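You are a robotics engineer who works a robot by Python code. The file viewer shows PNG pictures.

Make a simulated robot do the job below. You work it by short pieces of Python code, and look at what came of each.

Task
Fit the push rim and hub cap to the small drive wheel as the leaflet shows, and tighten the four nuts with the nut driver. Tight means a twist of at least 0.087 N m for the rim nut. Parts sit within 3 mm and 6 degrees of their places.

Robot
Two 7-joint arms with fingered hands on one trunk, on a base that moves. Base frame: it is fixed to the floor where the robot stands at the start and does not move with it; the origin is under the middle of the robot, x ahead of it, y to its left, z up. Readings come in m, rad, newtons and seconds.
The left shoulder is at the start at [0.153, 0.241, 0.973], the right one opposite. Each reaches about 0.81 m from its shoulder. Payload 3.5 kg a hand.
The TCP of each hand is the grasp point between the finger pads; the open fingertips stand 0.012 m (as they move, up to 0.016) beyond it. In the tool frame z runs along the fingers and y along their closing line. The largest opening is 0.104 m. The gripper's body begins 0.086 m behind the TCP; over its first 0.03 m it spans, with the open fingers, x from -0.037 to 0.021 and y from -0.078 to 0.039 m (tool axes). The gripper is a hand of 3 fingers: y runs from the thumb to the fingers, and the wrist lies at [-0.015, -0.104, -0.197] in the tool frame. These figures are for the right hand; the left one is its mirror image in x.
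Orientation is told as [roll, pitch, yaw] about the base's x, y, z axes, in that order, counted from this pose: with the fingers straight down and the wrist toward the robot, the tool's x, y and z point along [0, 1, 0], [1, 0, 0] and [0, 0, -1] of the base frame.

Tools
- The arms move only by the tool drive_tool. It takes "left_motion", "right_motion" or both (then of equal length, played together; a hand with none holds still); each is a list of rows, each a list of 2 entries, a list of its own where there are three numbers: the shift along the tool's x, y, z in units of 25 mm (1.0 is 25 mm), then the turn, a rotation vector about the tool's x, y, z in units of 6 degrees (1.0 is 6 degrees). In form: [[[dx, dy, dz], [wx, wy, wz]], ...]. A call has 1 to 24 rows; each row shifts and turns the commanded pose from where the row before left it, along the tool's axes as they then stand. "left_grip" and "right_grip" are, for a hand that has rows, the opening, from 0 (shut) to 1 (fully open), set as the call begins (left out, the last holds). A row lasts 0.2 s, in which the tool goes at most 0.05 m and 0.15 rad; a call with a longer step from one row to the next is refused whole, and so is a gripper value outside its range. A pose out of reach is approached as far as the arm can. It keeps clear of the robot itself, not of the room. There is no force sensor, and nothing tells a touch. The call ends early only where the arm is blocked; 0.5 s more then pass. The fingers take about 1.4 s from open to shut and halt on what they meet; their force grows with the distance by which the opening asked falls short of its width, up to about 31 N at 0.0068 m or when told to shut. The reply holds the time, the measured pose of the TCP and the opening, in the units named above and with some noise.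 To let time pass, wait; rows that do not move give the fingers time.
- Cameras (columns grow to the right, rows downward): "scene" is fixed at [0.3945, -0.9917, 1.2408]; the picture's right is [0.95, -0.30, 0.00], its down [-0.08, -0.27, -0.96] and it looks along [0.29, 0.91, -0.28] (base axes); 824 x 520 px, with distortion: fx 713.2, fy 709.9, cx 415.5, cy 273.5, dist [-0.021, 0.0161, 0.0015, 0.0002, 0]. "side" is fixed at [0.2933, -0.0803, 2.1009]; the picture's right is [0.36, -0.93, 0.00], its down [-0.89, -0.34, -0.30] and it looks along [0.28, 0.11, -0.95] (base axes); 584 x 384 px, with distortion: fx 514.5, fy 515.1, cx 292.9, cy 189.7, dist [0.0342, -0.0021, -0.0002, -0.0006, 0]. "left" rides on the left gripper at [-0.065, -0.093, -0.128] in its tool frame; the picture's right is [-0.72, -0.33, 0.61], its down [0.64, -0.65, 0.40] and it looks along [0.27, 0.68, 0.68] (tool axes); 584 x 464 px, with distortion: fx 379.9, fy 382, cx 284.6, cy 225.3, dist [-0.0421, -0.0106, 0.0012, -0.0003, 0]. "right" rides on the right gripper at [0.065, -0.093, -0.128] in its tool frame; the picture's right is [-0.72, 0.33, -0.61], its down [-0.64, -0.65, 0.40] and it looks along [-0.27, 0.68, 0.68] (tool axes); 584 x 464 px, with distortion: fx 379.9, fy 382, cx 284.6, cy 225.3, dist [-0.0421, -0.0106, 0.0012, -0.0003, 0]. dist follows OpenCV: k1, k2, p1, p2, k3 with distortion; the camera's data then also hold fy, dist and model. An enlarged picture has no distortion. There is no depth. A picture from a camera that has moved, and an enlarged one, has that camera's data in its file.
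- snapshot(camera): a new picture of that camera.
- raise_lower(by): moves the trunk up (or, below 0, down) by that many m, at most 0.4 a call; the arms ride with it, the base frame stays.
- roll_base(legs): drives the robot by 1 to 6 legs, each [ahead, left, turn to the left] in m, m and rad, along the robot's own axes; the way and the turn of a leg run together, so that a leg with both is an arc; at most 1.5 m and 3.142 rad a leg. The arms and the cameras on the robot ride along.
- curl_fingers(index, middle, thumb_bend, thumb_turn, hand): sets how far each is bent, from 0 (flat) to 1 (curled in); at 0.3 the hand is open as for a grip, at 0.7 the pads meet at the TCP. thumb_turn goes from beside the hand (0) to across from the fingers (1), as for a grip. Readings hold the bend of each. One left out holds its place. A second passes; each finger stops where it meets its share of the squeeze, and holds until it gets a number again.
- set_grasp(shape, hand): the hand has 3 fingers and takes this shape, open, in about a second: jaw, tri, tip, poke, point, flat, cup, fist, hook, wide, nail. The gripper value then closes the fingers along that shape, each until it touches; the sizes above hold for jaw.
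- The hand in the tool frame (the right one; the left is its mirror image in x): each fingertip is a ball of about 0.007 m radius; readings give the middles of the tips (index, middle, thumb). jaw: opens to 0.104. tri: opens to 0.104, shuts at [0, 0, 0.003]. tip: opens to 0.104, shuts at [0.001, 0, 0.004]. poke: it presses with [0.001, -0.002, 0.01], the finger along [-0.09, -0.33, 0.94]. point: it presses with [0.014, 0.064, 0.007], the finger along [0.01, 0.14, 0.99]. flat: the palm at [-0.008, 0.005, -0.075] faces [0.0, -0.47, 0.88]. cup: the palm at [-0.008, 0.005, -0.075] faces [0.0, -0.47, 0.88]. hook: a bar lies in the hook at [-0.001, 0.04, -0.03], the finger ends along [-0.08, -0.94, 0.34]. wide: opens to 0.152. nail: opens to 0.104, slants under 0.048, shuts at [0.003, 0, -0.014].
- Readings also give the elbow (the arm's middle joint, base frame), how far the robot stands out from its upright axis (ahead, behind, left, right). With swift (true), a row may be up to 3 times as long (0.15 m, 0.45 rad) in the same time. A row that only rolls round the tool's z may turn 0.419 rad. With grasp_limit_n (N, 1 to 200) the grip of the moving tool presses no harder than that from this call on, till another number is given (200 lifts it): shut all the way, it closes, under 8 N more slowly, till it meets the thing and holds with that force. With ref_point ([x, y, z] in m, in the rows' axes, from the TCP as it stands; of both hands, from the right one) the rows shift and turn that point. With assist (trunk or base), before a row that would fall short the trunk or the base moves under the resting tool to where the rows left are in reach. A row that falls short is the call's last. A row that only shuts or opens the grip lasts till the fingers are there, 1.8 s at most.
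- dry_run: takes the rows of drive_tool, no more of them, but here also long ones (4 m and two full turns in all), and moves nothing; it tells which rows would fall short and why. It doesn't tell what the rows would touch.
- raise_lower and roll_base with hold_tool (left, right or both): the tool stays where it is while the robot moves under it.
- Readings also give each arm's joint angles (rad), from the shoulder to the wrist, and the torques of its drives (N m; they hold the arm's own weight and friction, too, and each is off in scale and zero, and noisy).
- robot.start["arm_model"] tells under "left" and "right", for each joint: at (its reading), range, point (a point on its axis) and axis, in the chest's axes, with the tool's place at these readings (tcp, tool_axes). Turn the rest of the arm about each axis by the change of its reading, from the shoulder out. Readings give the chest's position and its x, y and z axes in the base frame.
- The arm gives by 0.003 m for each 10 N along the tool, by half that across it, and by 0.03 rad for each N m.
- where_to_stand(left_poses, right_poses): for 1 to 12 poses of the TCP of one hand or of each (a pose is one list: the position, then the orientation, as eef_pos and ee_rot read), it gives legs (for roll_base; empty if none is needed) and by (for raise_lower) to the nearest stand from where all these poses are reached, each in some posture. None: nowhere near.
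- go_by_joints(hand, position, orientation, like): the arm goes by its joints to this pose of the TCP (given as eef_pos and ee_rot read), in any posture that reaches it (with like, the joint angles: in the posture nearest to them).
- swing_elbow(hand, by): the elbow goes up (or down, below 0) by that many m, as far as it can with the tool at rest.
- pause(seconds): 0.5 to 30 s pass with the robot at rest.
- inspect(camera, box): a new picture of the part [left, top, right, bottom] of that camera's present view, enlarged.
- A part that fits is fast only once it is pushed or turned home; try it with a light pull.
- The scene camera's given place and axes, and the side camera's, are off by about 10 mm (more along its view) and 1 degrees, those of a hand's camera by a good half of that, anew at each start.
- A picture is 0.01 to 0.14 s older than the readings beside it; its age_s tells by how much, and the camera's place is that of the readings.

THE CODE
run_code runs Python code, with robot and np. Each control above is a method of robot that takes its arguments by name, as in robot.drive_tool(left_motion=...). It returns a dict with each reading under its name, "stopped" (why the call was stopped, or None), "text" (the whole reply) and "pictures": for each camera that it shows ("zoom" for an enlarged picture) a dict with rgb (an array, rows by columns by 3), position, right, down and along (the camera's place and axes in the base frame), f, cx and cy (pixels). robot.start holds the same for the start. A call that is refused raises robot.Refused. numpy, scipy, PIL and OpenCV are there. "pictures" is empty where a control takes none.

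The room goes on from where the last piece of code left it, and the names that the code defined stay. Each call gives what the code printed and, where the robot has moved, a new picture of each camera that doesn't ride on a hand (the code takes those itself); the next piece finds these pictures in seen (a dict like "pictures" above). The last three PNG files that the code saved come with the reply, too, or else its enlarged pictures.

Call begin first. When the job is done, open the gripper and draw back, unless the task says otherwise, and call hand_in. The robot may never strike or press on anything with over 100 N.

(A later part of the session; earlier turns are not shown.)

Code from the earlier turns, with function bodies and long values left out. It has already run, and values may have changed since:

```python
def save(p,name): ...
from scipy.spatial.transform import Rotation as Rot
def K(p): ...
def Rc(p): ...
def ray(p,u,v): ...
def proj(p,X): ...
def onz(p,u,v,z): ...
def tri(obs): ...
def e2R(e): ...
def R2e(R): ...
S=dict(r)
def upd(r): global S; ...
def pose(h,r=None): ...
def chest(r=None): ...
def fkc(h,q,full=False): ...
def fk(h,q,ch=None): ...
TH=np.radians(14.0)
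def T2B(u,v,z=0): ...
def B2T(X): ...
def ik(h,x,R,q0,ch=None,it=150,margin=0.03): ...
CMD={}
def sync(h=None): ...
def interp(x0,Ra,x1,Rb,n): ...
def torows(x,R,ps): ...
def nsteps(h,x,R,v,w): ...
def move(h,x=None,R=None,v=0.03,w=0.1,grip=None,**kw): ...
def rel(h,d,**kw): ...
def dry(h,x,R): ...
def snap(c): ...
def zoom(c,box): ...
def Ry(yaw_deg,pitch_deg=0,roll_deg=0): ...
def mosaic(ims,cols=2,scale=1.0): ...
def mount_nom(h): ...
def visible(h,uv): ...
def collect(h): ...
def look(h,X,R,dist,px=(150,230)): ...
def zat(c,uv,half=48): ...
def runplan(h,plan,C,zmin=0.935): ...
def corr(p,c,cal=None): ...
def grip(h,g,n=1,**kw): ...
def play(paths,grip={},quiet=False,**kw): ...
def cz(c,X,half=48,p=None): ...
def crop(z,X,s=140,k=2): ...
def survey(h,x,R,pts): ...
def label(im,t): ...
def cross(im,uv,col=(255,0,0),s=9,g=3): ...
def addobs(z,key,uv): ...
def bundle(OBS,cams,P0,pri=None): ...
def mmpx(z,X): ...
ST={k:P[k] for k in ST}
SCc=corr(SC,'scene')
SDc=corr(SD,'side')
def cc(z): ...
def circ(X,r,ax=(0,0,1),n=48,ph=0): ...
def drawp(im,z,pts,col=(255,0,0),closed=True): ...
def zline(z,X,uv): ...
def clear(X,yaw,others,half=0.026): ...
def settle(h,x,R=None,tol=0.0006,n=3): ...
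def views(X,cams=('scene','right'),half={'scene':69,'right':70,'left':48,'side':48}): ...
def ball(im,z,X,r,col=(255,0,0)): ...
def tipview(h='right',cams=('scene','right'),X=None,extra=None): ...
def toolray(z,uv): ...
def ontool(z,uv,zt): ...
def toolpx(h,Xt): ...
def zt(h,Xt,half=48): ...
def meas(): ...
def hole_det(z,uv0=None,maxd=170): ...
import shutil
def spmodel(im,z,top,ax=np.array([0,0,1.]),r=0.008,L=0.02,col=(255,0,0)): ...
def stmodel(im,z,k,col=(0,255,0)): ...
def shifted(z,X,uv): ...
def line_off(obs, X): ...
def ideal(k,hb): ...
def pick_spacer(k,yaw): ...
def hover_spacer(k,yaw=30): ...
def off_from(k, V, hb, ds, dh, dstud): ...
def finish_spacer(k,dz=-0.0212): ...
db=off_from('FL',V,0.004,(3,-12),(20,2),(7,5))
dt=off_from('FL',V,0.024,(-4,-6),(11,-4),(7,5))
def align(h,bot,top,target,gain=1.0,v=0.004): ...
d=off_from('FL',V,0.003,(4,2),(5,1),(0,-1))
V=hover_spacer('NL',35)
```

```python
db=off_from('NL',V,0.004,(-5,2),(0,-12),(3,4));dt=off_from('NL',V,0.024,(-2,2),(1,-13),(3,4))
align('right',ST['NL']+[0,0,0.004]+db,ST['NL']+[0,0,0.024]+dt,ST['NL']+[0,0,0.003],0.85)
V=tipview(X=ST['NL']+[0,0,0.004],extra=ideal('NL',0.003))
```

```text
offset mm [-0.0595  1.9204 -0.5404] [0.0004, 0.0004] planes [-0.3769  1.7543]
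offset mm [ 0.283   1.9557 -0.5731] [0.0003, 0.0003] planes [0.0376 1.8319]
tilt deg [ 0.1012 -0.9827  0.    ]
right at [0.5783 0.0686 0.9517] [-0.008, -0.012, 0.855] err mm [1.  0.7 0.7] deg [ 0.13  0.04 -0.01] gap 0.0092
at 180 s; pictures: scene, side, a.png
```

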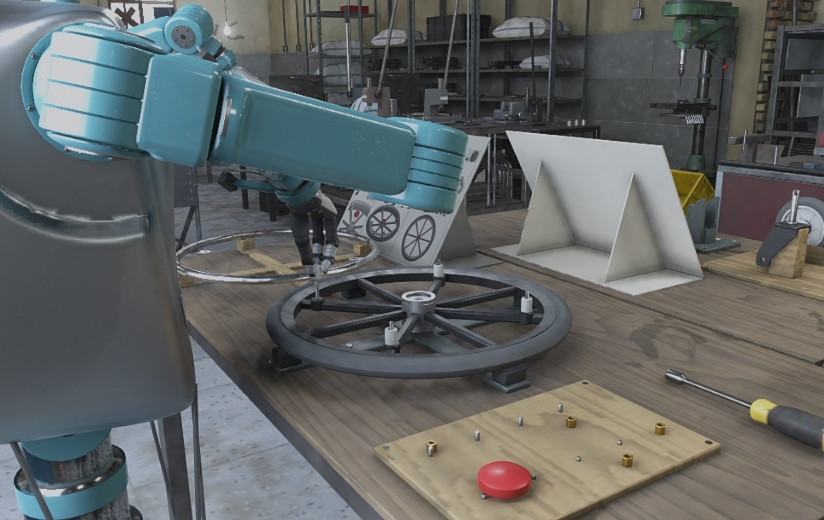

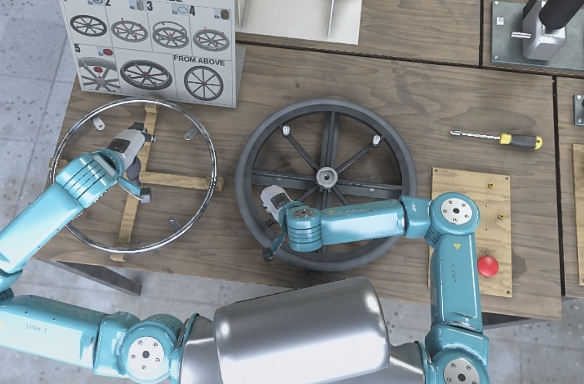

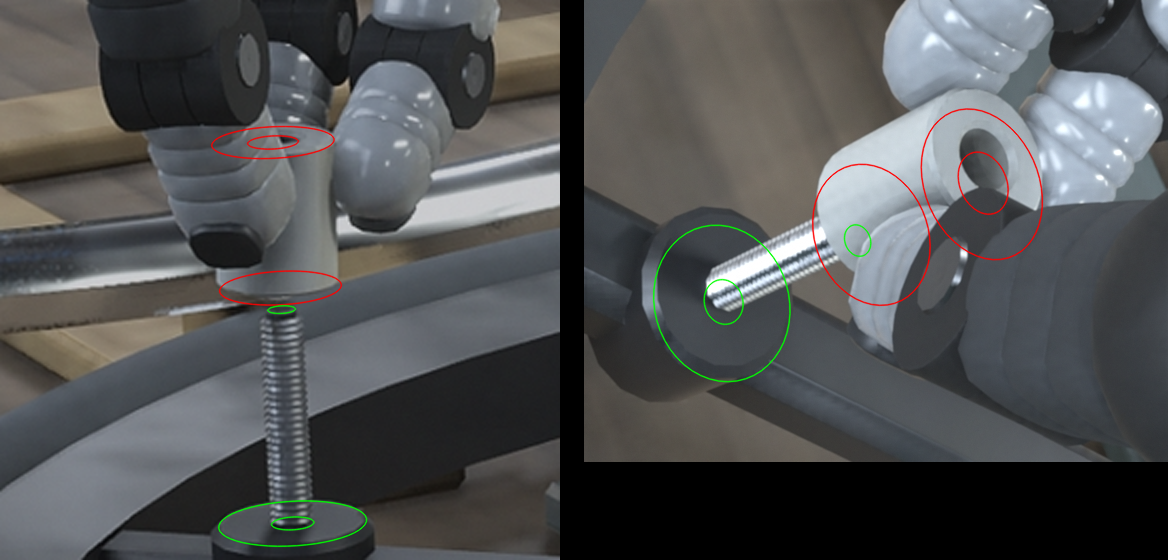

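```python
d=off_from('NL',V,0.003,(-3,-3),(3,-23),(0,-15))
rel('right',np.r_[-d[:2],-0.001],quiet=True)
tipview(X=ST['NL']+[0,0,0.004],extra=ideal('NL',0.002));shutil.copy('a.png','b.png')
rel('right',[0,0,-0.011],v=0.002);print(S['right_fingertips'])
V=tipview(X=ST['NL']+[0,0,-0.004],extra=ideal('NL',-0.009))
```

```text
offset mm [-0.0573  0.6145  0.4491] [0.0003, 0.0003] planes [-0.2928  0.4968]
right at [0.5773 0.0679 0.9412] [-0.008, -0.012, 0.855] err mm [-0.   0.6  2.2] deg [ 0.13  0.04 -0.01] gap 0.0092
[[0.0083, 0.013, 0.0032], [-0.0095, 0.0097, 0.0043], [-0.0001, -0.0107, 0.0028]]
at 182 s; pictures: scene, side, b.png, a.png
```

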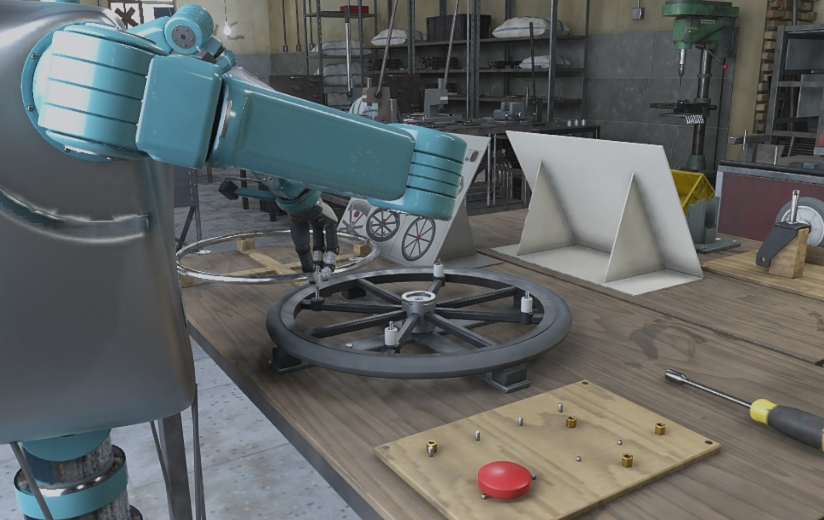

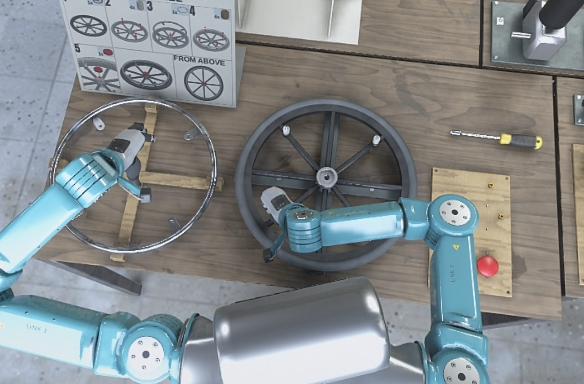

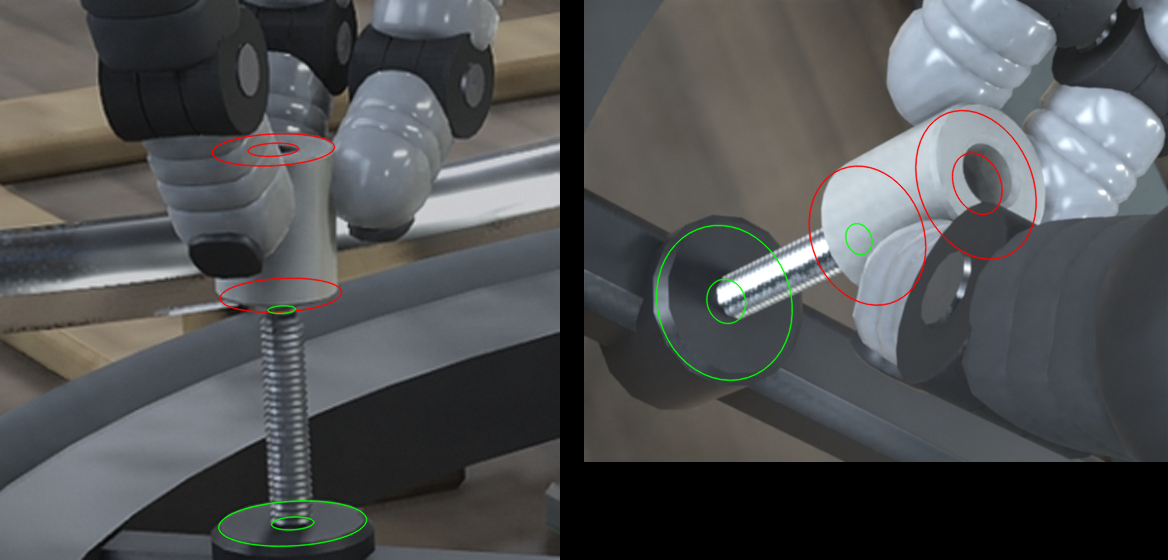

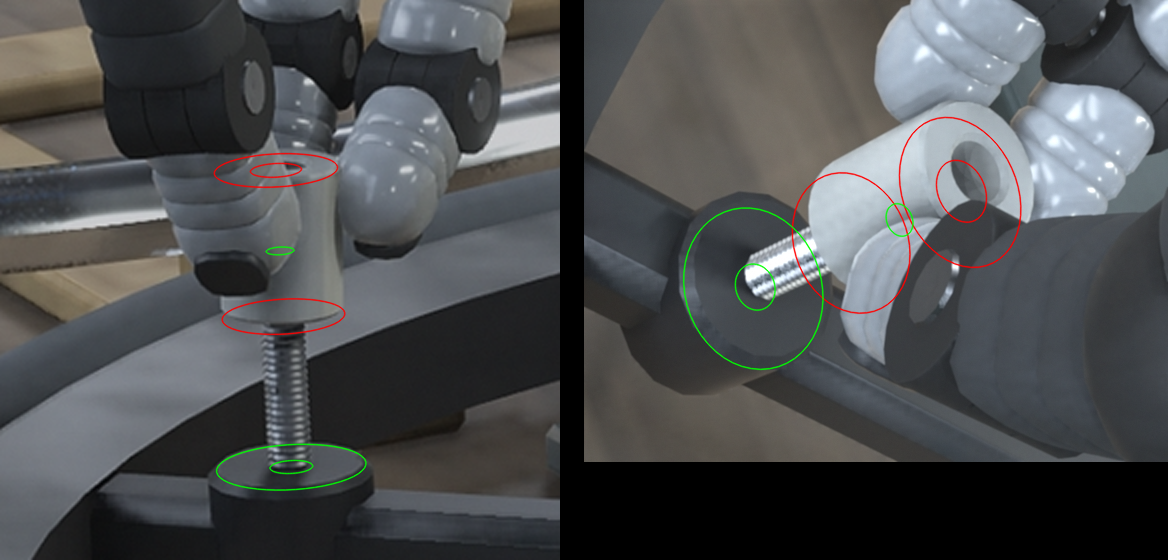

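```python
finish_spacer('NL',-0.022)
move('right',T2B(0.66,-0.30,1.05),Ry(30),grip=1.0)
move('left',T2B(0.55,0.50,1.15),Ry(-20))
z=zoom('side',[30,85,240,260]);z['cam']='side';ZR=z;save(z,'a.png')
```

```text
right at [0.5798 0.0689 0.92  ] [-0.007, -0.013, 0.857] err mm [2.5 1.6 3. ] deg [0.21 0.04 0.1 ] gap 0.0092
right at [ 0.7153 -0.1295  1.0526] [0.004, 0.001, 0.77] err mm [2.3 1.9 2.6] deg [0.12 0.2  0.12] gap 0.0969
left at [0.4144 0.6183 1.1478] [-0.001, -0.006, -0.105] err mm [ 1.7  0.1 -2.2] deg [-0.09 -0.34 -0.02] gap 0.1037
at 192 s; pictures: scene, side, b.png, a.png
```

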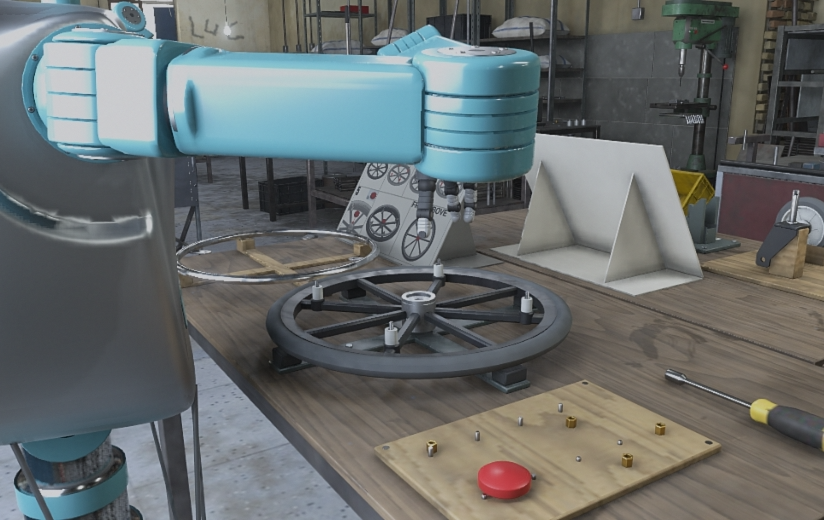

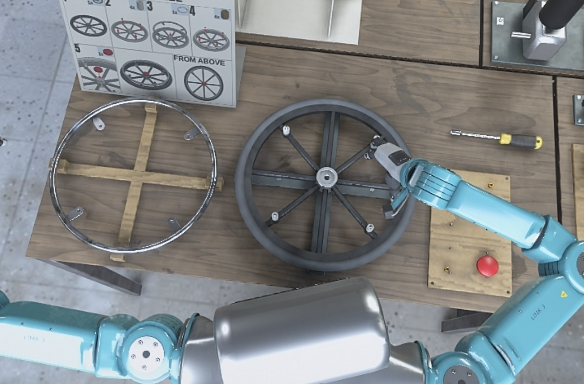

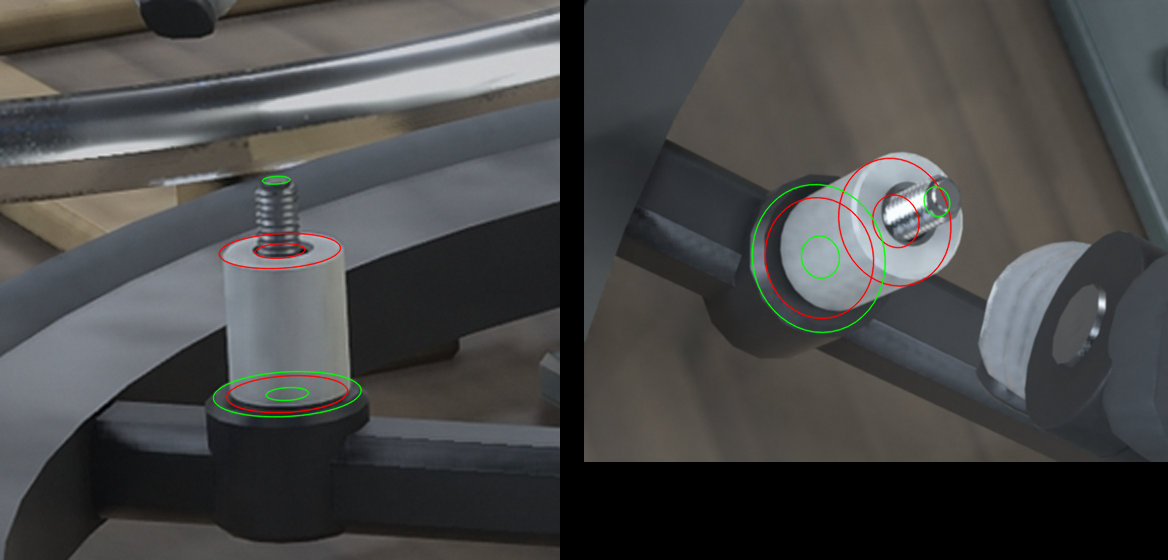

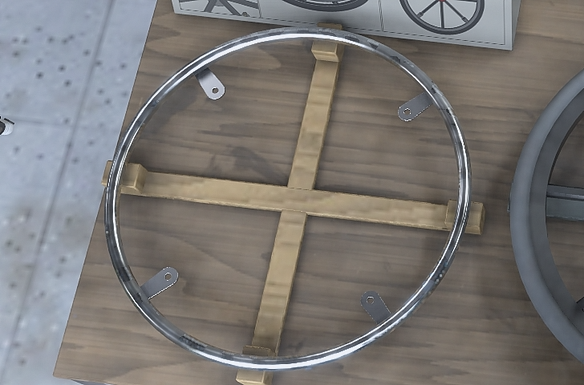

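```python
save(mosaic([zoom('side',[140,5,236,68]),zoom('side',[105,45,201,108])]),'a.png')
RZ=[]
for uv in[(100,124),(188,137),(80,211),(173,223)]:
    z=zat('side',uv,48);z['cam']='side';RZ.append(crop(z,onz(SDc,*uv,0.88),150,2))
for uv in[(206,251),(308,236),(354,257)]:
    z=zat('scene',uv,69);z['cam']='scene';RZ.append(crop(z,onz(SCc,*uv,0.88),300,1))
save(mosaic(RZ,4),'b.png')
```

```text
at 196 s; pictures: a.png, b.png
```

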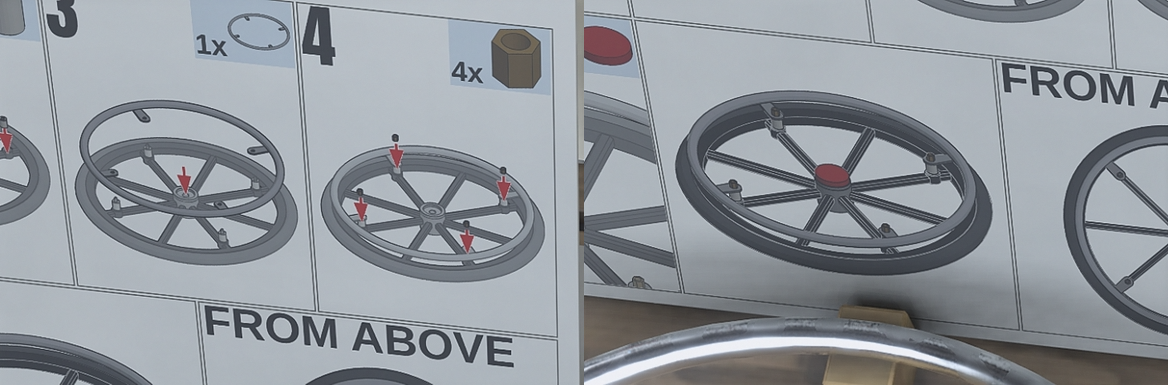

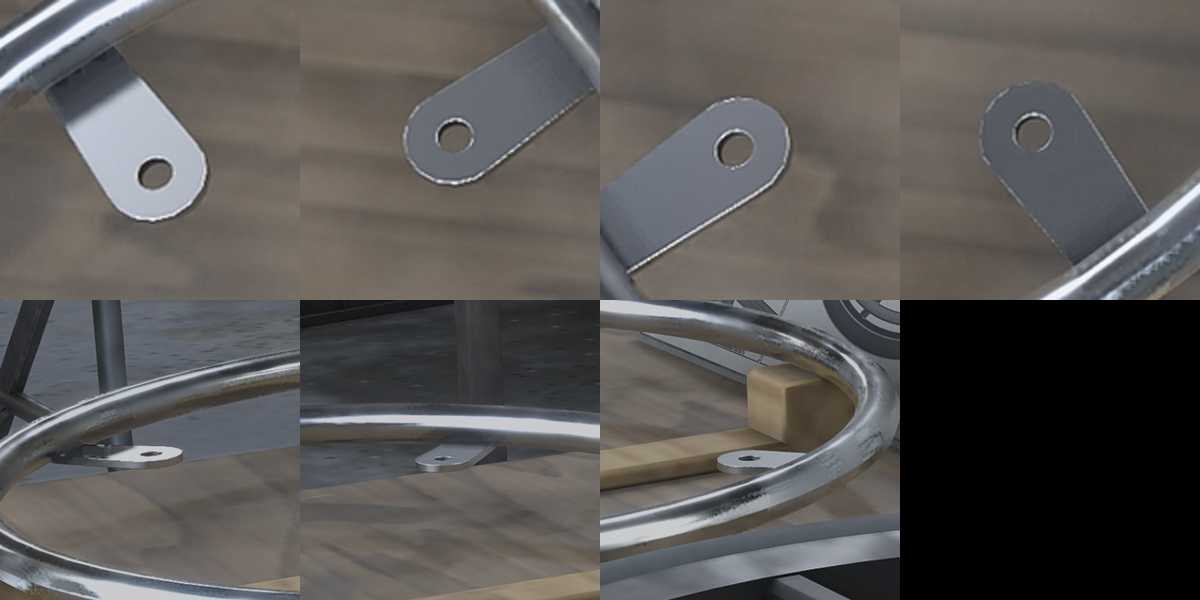

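```python
hs={'FL':(0,(155,173),5,(143,158)),'FR':(1,(155,135),6,(148,158)),'NL':(2,(135,148),4,(152,154))}
HP={}
for k,(i,a,j,b) in hs.items():
    X,e=tri([(cc(RZ[i]),*a),(cc(RZ[j]),*b)]);HP[k]=X;print(k,X,B2T(X),e,'hole',36*mmpx(RZ[i],X))
zh=np.mean([X[2] for X in HP.values()])
for k,(i,a,j,b) in hs.items(): HP[k]=onz(cc(RZ[i]),*a,zh)
HP['NR']=onz(cc(RZ[3]),134,131,zh)
RC=np.mean(list(HP.values()),0);print('centre',RC,B2T(RC))
for k in HP:
    d=B2T(HP[k])-B2T(RC);print(k,np.linalg.norm(d),np.degrees(np.arctan2(d[1],d[0])))
WC=np.mean(list(ST.values()),0);print(WC,B2T(WC))
ims=[]
for c_,X in[('side',RC+T2B(0.0,-0.195,0.01)),('scene',RC+T2B(-0.19,-0.03,0.01)),('side',RC+T2B(0.0,0.195,0.01)),('scene',RC+T2B(0,-0.195,0.01))]:
    z=cz(c_,X,48 if c_=='side' else 69);im=z['rgb'].copy()
    for a in np.radians(np.arange(0,360,6)): drawp(im,z,circ(RC+[0.199*np.cos(a),0.199*np.sin(a),0.011],0.007,[-np.sin(a),np.cos(a),0],16))
    ims.append(im)
save(mosaic(ims,2,0.8),'a.png')
```

```text
FL [0.6487 0.5864 0.8802] [0.7713 0.412  0.8802] [0.0001, 0.0001] hole 7.780096368372349
FR [0.7044 0.3631 0.8805] [0.7713 0.1819 0.8805] [0.0001, 0.0001] hole 7.745145311036314
NL [0.4263 0.5304 0.88  ] [0.5419 0.4115 0.88  ] [0.0006, 0.0006] hole 7.357998397594995
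centre [0.5652 0.4467 0.8803] [0.6565 0.2967 0.8803]
FL 0.162617189238475 45.14951360801238
FR 0.16249449440127917 -44.946637159911255
NL 0.16260328990244238 135.08107429362767
NR 0.16253876430810063 -134.8120956316187
[ 0.716  -0.0117  0.9287] [ 0.6919 -0.1845  0.9287]
at 200 s; pictures: a.png
```

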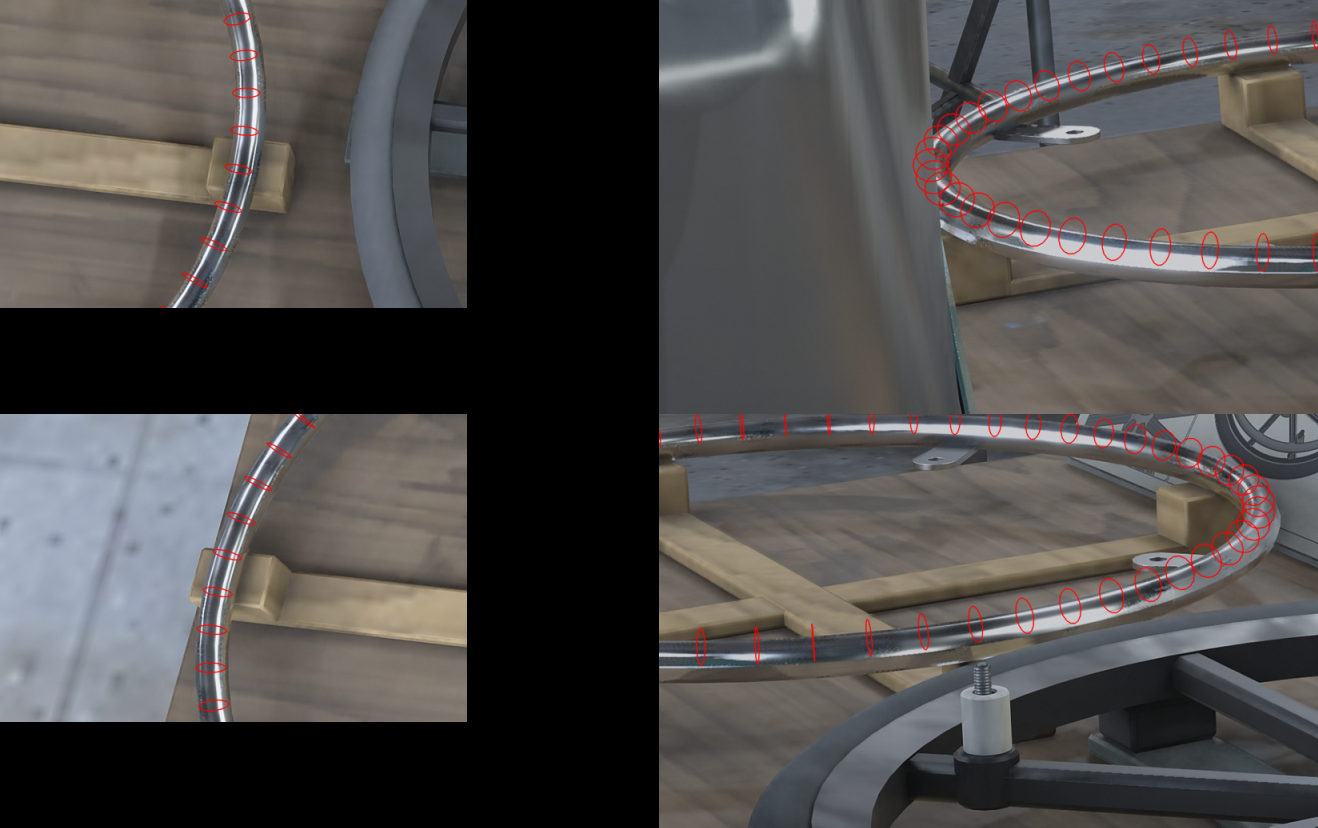

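```python
RR=0.2005;RZC=0.8865
def chest_at(u,v,dz=0):
    cp,cR=chest();b=np.array(S['robot x, y, heading']);return cp+T2B(u,v)-np.r_[b[:2],0]+[0,0,dz],cR
print(B2T(np.r_[S['robot x, y, heading'][:2],0]))
def rimgrip(C_,z,a):
    out={}
    for h,ang in(('left',90+a),('right',-90+a)):
        out[h]=(np.r_[C_[:2],z]+T2B(RR*np.cos(np.radians(ang)),RR*np.sin(np.radians(ang))),Ry(ang-180 if h=='left' else ang+180))
    return out
for a in(11,-11):
  for name,C_,z,vbs in[('src',RC,0.888,(0.1,0.2)),('src up',RC,0.99,(0.2,)),('dst',WC,0.93,(-0.185,))]:
    for vb in vbs:
        for h,(x,R) in rimgrip(C_,z,a).items():
            q0=[1.5,1.0,-1.5,1.5,2.0,-1.0,-0.8];q,e=ik(h,x,R,q0,chest_at(0.194,vb));print(a,name,vb,h,round(e,4),q.round(2))
```

```text
[ 0.1938 -0.1646  0.    ]
11 src 0.1 left 0.0 [ 1.25  1.31 -1.5   1.49  2.18 -1.05 -1.48]
11 src 0.1 right 0.0 [ 1.39  0.28 -1.58  1.16  1.92 -1.01 -1.07]
11 src 0.2 left 0.0 [ 1.29  1.22 -1.55  1.75  1.98 -0.88 -1.13]
11 src 0.2 right 0.0001 [ 1.38  0.53 -1.56  1.29  1.97 -1.06 -1.21]
11 src up 0.2 left 0.0 [ 1.5   1.3  -1.49  1.85  2.02 -1.08 -0.97]
11 src up 0.2 right 0.0 [ 1.55  0.58 -1.5   1.41  2.01 -1.2  -1.05]
11 dst -0.185 left 0.0 [ 1.44  1.   -1.58  1.77  1.84 -0.88 -0.78]
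11 dst -0.185 right 0.0 [ 1.45  0.63 -1.49  1.11  2.07 -1.29 -1.42]
-11 src 0.1 left 0.0 [ 1.35  0.86 -1.47  0.8   2.14 -1.51 -1.93]
-11 src 0.1 right 0.0 [ 1.47  0.49 -1.78  1.78  1.35 -0.67 -0.06]
-11 src 0.2 left 0.0 [ 1.34  0.85 -1.49  1.14  2.1  -1.31 -1.63]
-11 src 0.2 right 0.0 [ 1.42  0.79 -1.72  1.88  1.51 -0.69 -0.36]
-11 src up 0.2 left 0.0 [ 1.52  0.92 -1.45  1.27  2.12 -1.45 -1.46]
-11 src up 0.2 right 0.0 [ 1.61  0.84 -1.62  2.    1.66 -0.87 -0.29]
-11 dst -0.185 left 0.0 [ 1.45  0.64 -1.49  1.11  2.07 -1.29 -1.43]
-11 dst -0.185 right 0.0 [ 1.44  0.99 -1.58  1.77  1.84 -0.88 -0.77]
at 200 s; pictures: none, as the robot has not moved
```

```python
G_=rimgrip(RC,1.03,11);sh=T2B(0,0.345)
move('right',G_['right'][0]-sh,G_['right'][1],grip=0.5)
move('left',G_['left'][0]-sh,G_['left'][1])
upd(robot.set_grasp(shape='tri',hand='left'));grip('left',0.5)
def roll(legs,**kw):
    b0=np.array(S['robot x, y, heading']);r=upd(robot.roll_base(legs=legs,**kw));b1=np.array(S['robot x, y, heading'])
    print('base',B2T(np.r_[b1[:2],0])[:2],np.degrees(b1[2]-TH).round(2),r['stopped'],r['text'].split('\n')[-1])
    dR=Rot.from_rotvec([0,0,b1[2]-b0[2]]).as_matrix()
    for h in CMD:
        x,R=CMD[h];CMD[h]=(np.r_[b1[:2],0]+dR@(x-np.r_[b0[:2],0]),dR@R);print(h,((pose(h)[0]-CMD[h][0])*1e3).round(1))
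roll([[0,0.345,0]])
for c_ in['left','right']: save(snap(c_),c_+'.png')
```

```text
right at [ 0.7341 -0.0691  1.0313] [0.004, -0.008, 2.007] err mm [0.7 0.6 1.3] deg [ 0.32  0.4  -0.01] gap 0.0521
left at [0.5653 0.2922 1.0321] [-0.001, 0.0, -1.132] err mm [ 1.4 -1.5  2.1] deg [-0.02  0.05  0.14] gap 0.1037
base [0.1947 0.1674] 0.21 None chest axes: [[0.9634, 0.2467, -0.1053], [-0.2481, 0.9687, -0.0006], [0.1019, 0.0267, 0.9944]]
left [-3.   0.5  2.3]
right [-2.6  3.6  2.6]
at 213 s; pictures: scene, side, left.png, right.png
```

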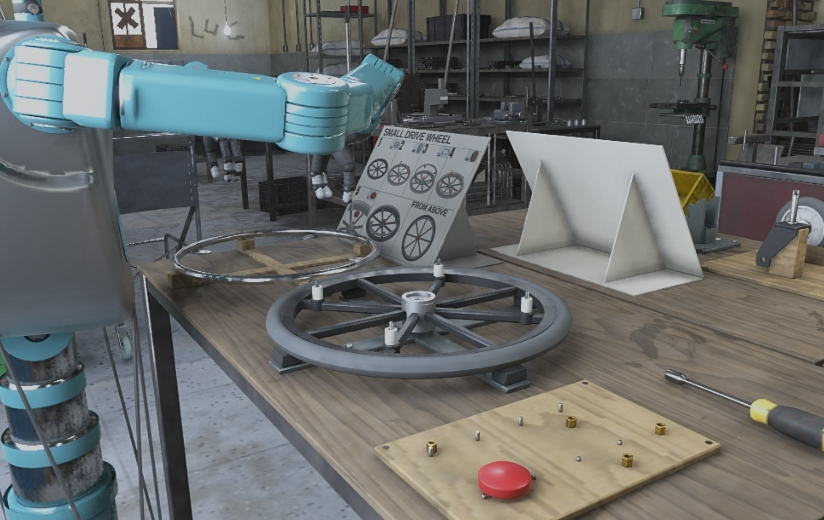

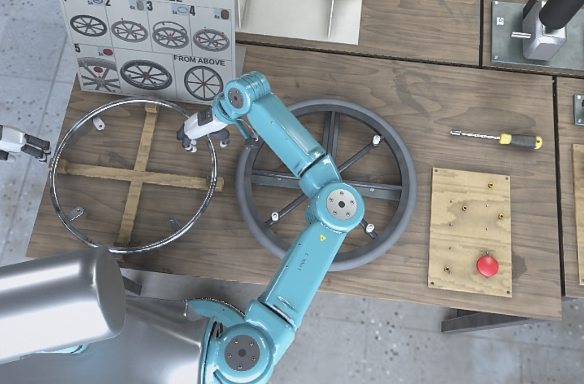

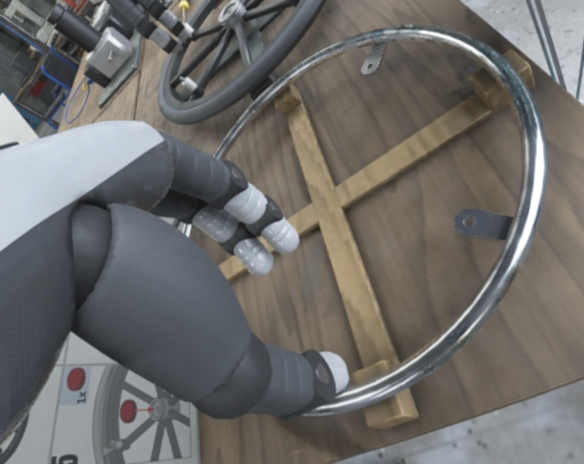

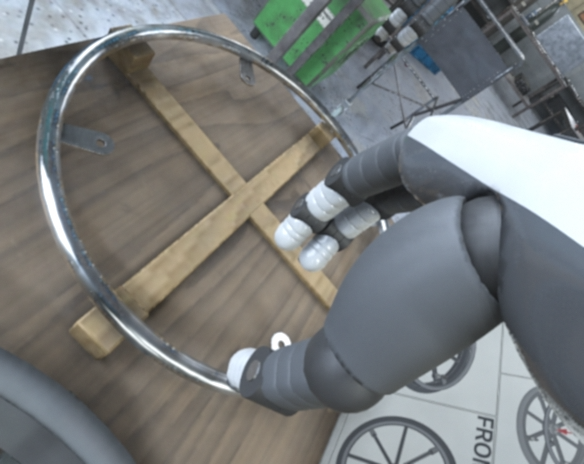

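```python
sync()
def move2(T,v=0.03,w=0.1,grip={},**kw):
    n=max(nsteps(h,*T[h],v,w) for h in T);return play({h:interp(*CMD[h],*T[h],n) for h in T},grip,**kw)
def rel2(d,**kw): return move2({h:(CMD[h][0]+np.array(d,float),CMD[h][1]) for h in CMD},**kw)
move2(rimgrip(RC,RZC+0.05,11),grip={'left':0.40,'right':0.40});move2(rimgrip(RC,RZC+0.025,11),v=0.01)
def ringdraw(im,z,C_,zc,angs=range(0,360,4)):
    for a in np.radians(angs)+TH: 
        X=np.r_[C_[:2],zc]+[RR*np.cos(a),RR*np.sin(a),0]
        q=cc(z)
        if ((X-q['position'])@Rc(q))[2]>0.05: drawp(im,z,circ(X,0.008,[-np.sin(a),np.cos(a),0],16))
def gripviews():
    ims=[];V=[]
    for h in['left','right']:
        x,R=pose(h)
        for c_ in(h,'scene'):
            z=cz(c_,x+[0,0,-0.012],90 if c_==h else 69);V.append(z);im=z['rgb'].copy();ringdraw(im,z,RC,RZC)
            for t in S[h+'_fingertips']: ball(im,z,x+R@np.array(t),0.007,(0,255,0))
            ims.append(im)
    save(mosaic(ims,2,0.85),'a.png');return V
V=gripviews()
```

```text
left at [0.4819 0.6297 0.937 ] [-0.001, -0.002, -1.133] err mm [1.5 1.3 0.5] deg [-0.13  0.    0.08] gap 0.0421
right at [0.65   0.2665 0.9337] [-0.002, -0.004, 2.01] err mm [ 0.1  1.5 -2.8] deg [ 0.26 -0.01  0.16] gap 0.0423
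left at [0.4818 0.6308 0.9103] [-0.001, -0.002, -1.133] err mm [ 1.4  2.4 -1.2] deg [-0.13  0.    0.08] gap 0.0421
right at [0.6513 0.2648 0.9107] [-0.002, -0.004, 2.011] err mm [ 1.4 -0.2 -0.8] deg [ 0.26 -0.01  0.22] gap 0.0423
at 216 s; pictures: scene, side, a.png
```

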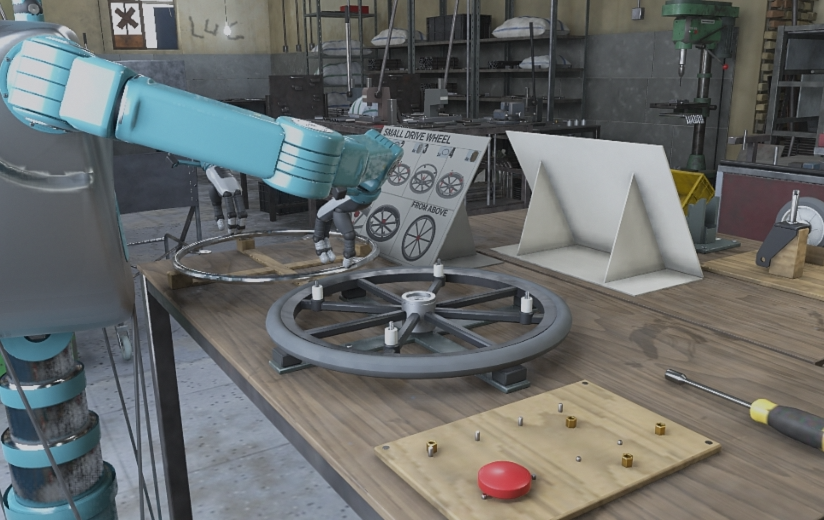

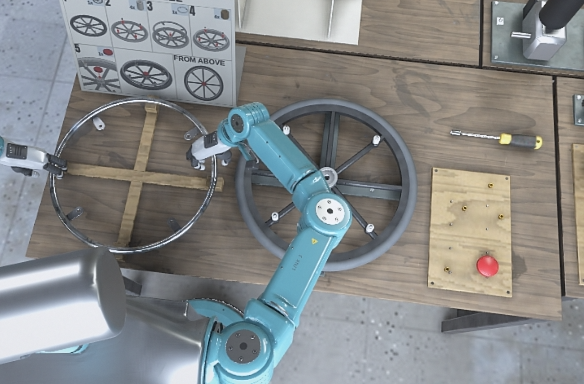

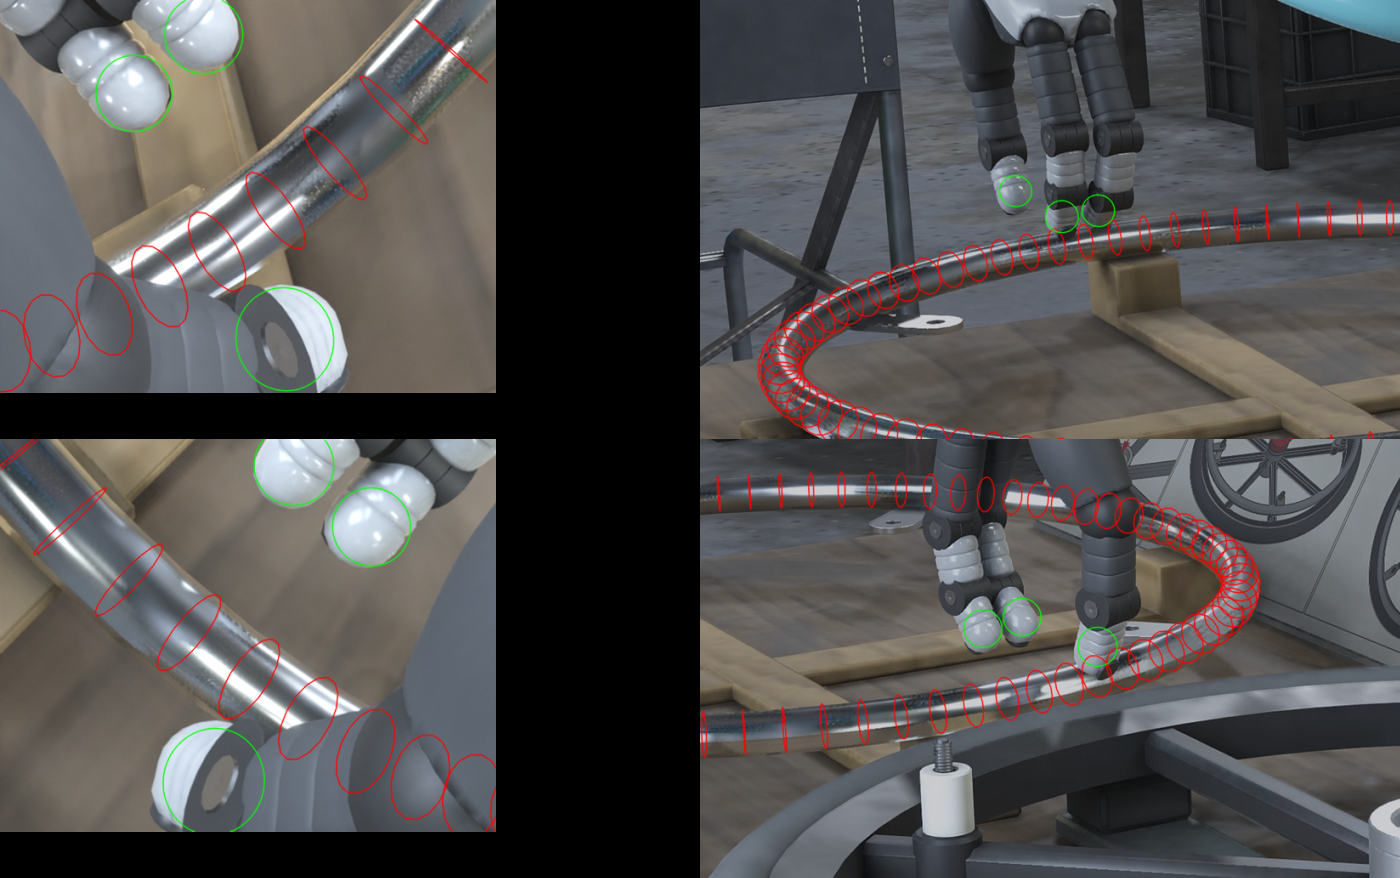

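```python
G_=rimgrip(RC,0.8885,11);G_['left']=(G_['left'][0]+G_['left'][1]@[0,0.0015,0],G_['left'][1])
move2(G_,v=0.006)
V=gripviews();shutil.copy('a.png','b.png')
play({h:[CMD[h]] for h in CMD},{'left':0,'right':0},grasp_limit_n=7);upd(robot.pause(seconds=0.5))
for h in CMD:print(S[h+'_fingertips'])
V=gripviews()
```

```text
left at [0.4826 0.6266 0.8871] [-0.001, -0.002, -1.133] err mm [ 1.5 -0.5 -1.4] deg [-0.13  0.    0.08] gap 0.0421
right at [0.6513 0.2648 0.8883] [-0.002, -0.004, 2.011] err mm [ 1.4 -0.2 -0.2] deg [ 0.26 -0.01  0.22] gap 0.0423
left at [0.4826 0.6266 0.887 ] [-0.001, -0.002, -1.133] err mm [ 1.5 -0.5 -1.5] deg [-0.13  0.    0.08] gap 0.015
right at [0.6495 0.266  0.8875] [0.0, -0.004, 2.01] err mm [-0.4  1.  -1. ] deg [0.21 0.1  0.16] gap 0.0136
[[-0.008, 0.0149, 0.0042], [0.0083, 0.0138, 0.0034], [-0.0001, -0.0111, 0.0023]]
[[0.0091, 0.0109, 0.0034], [-0.008, 0.0123, 0.0031], [-0.0004, -0.0157, 0.0022]]
at 220 s; pictures: scene, side, b.png, a.png
```

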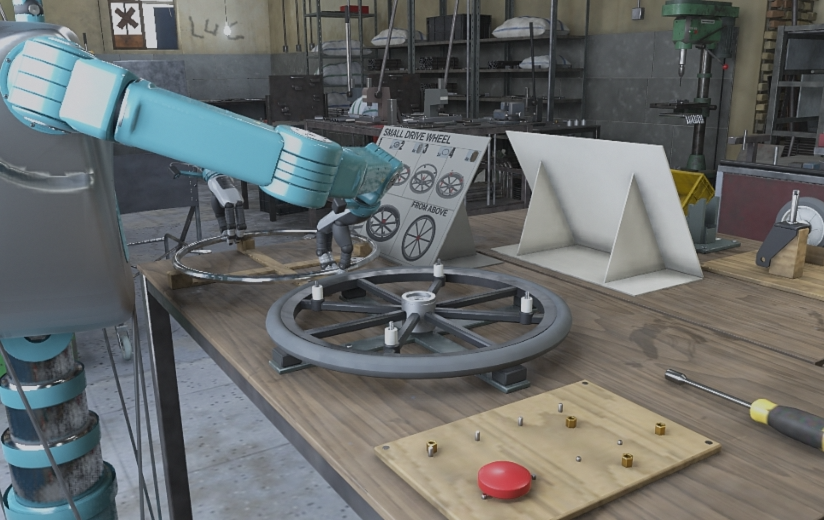

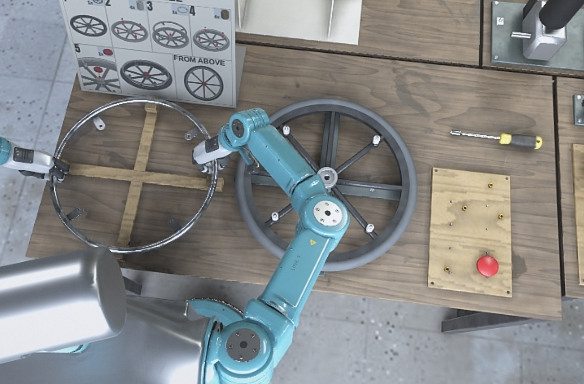

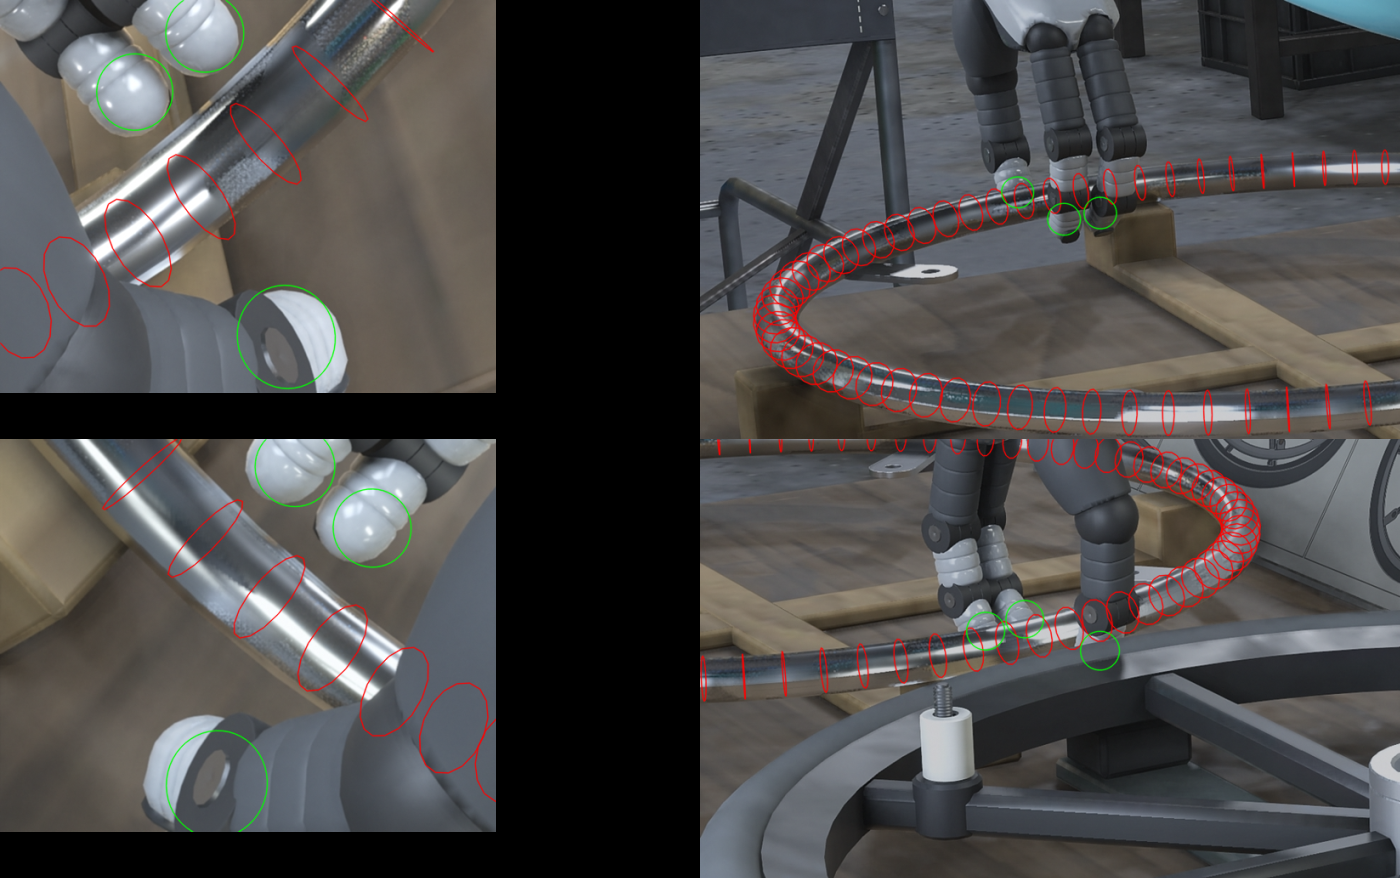

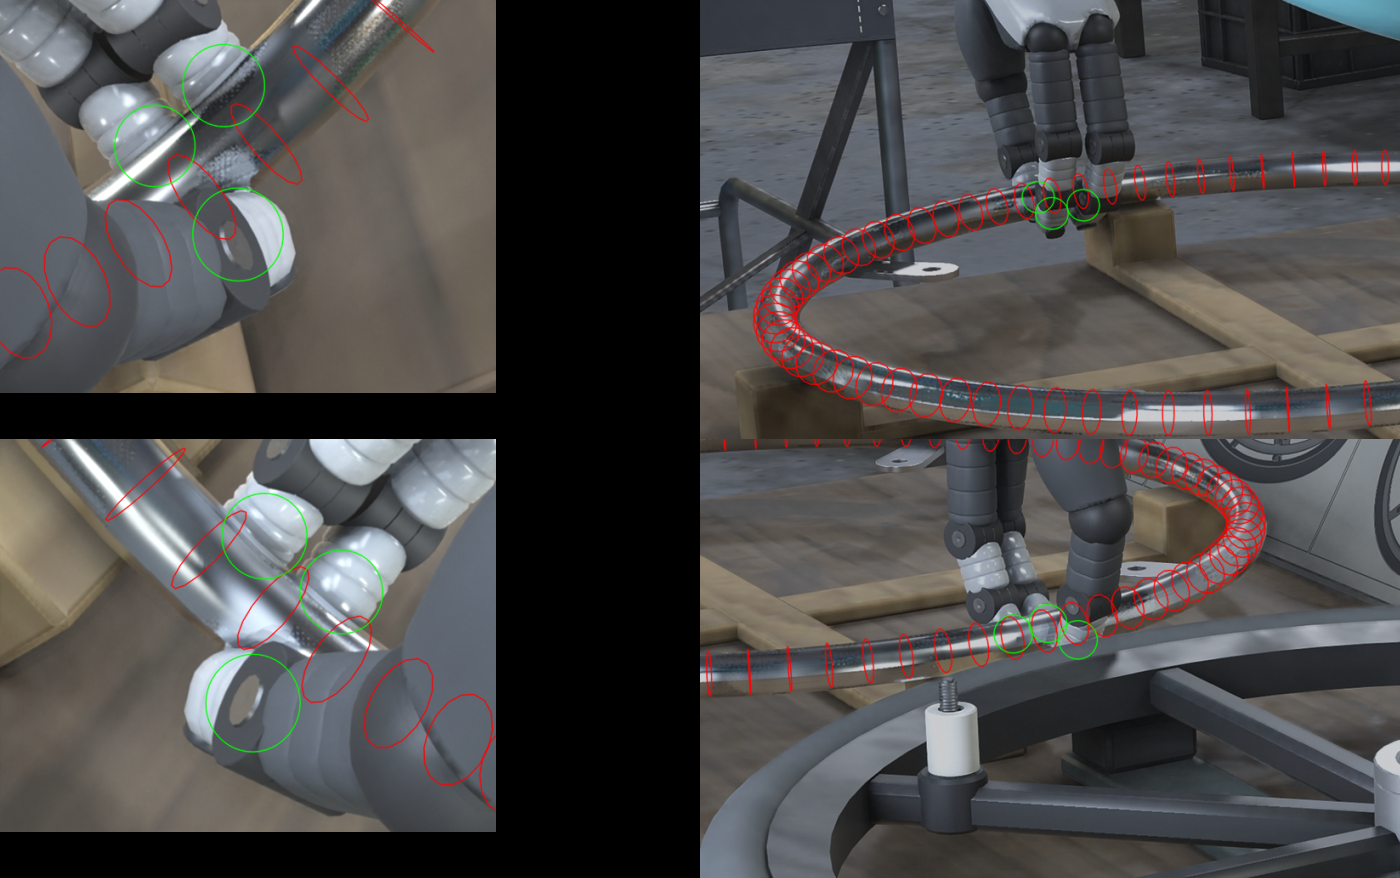

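```python
play({h:[CMD[h]]*3 for h in CMD},{'left':0,'right':0},grasp_limit_n=13)
for h in CMD:print(S[h+'_fingertips'])
rel2([0,0,0.012],v=0.004);upd(robot.pause(seconds=1.0))
for h in CMD:print(S[h+'_fingertips'])
def rimviews(Hs,keys_side=('FL','FR','NL','NR'),keys_scene=('FL','FR','NL','NR'),mark=True):
    Z={};ims=[]
    for c_,ks in(('side',keys_side),('scene',keys_scene)):
        for k in ks:
            z=crop(cz(c_,Hs[k],48 if c_=='side' else 69),Hs[k],100 if c_=='side' else 150,3 if c_=='side' else 2);Z[c_,k]=z
            im=label(z,c_+' '+k)
            if mark: cross(im,(150,150))
            ims.append(im)
    save(mosaic(ims,4),'a.png');return Z
Z=rimviews({k:HP[k]+[0,0,0.012] for k in HP})
```

```text
left at [0.4827 0.6267 0.8871] [-0.001, -0.001, -1.133] err mm [ 1.6 -0.4 -1.4] deg [-0.08  0.03  0.08] gap 0.0121
right at [0.6498 0.2657 0.8874] [0.0, -0.004, 2.01] err mm [-0.1  0.7 -1.1] deg [0.21 0.1  0.16] gap 0.0127
[[-0.0078, 0.0141, 0.004], [0.0092, 0.0127, 0.003], [-0.0004, -0.0104, 0.0021]]
[[0.0091, 0.0109, 0.0034], [-0.0092, 0.0123, 0.0021], [0.0001, -0.0144, 0.0023]]
left at [0.4824 0.6282 0.8995] [-0.002, 0.0, -1.132] err mm [ 1.3  1.1 -1. ] deg [-0.05  0.1   0.14] gap 0.0104
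right at [0.6506 0.2655 0.8985] [-0.002, -0.002, 2.01] err mm [ 0.7  0.5 -2. ] deg [ 0.15 -0.06  0.16] gap 0.0125
[[-0.0076, 0.0091, 0.0024], [0.0095, 0.0056, 0.0035], [0.0003, -0.0049, 0.0019]]
[[0.0085, 0.0103, 0.0036], [-0.0092, 0.0123, 0.0021], [-0.0001, -0.0143, 0.0013]]
at 223 s; pictures: scene, side, a.png
```

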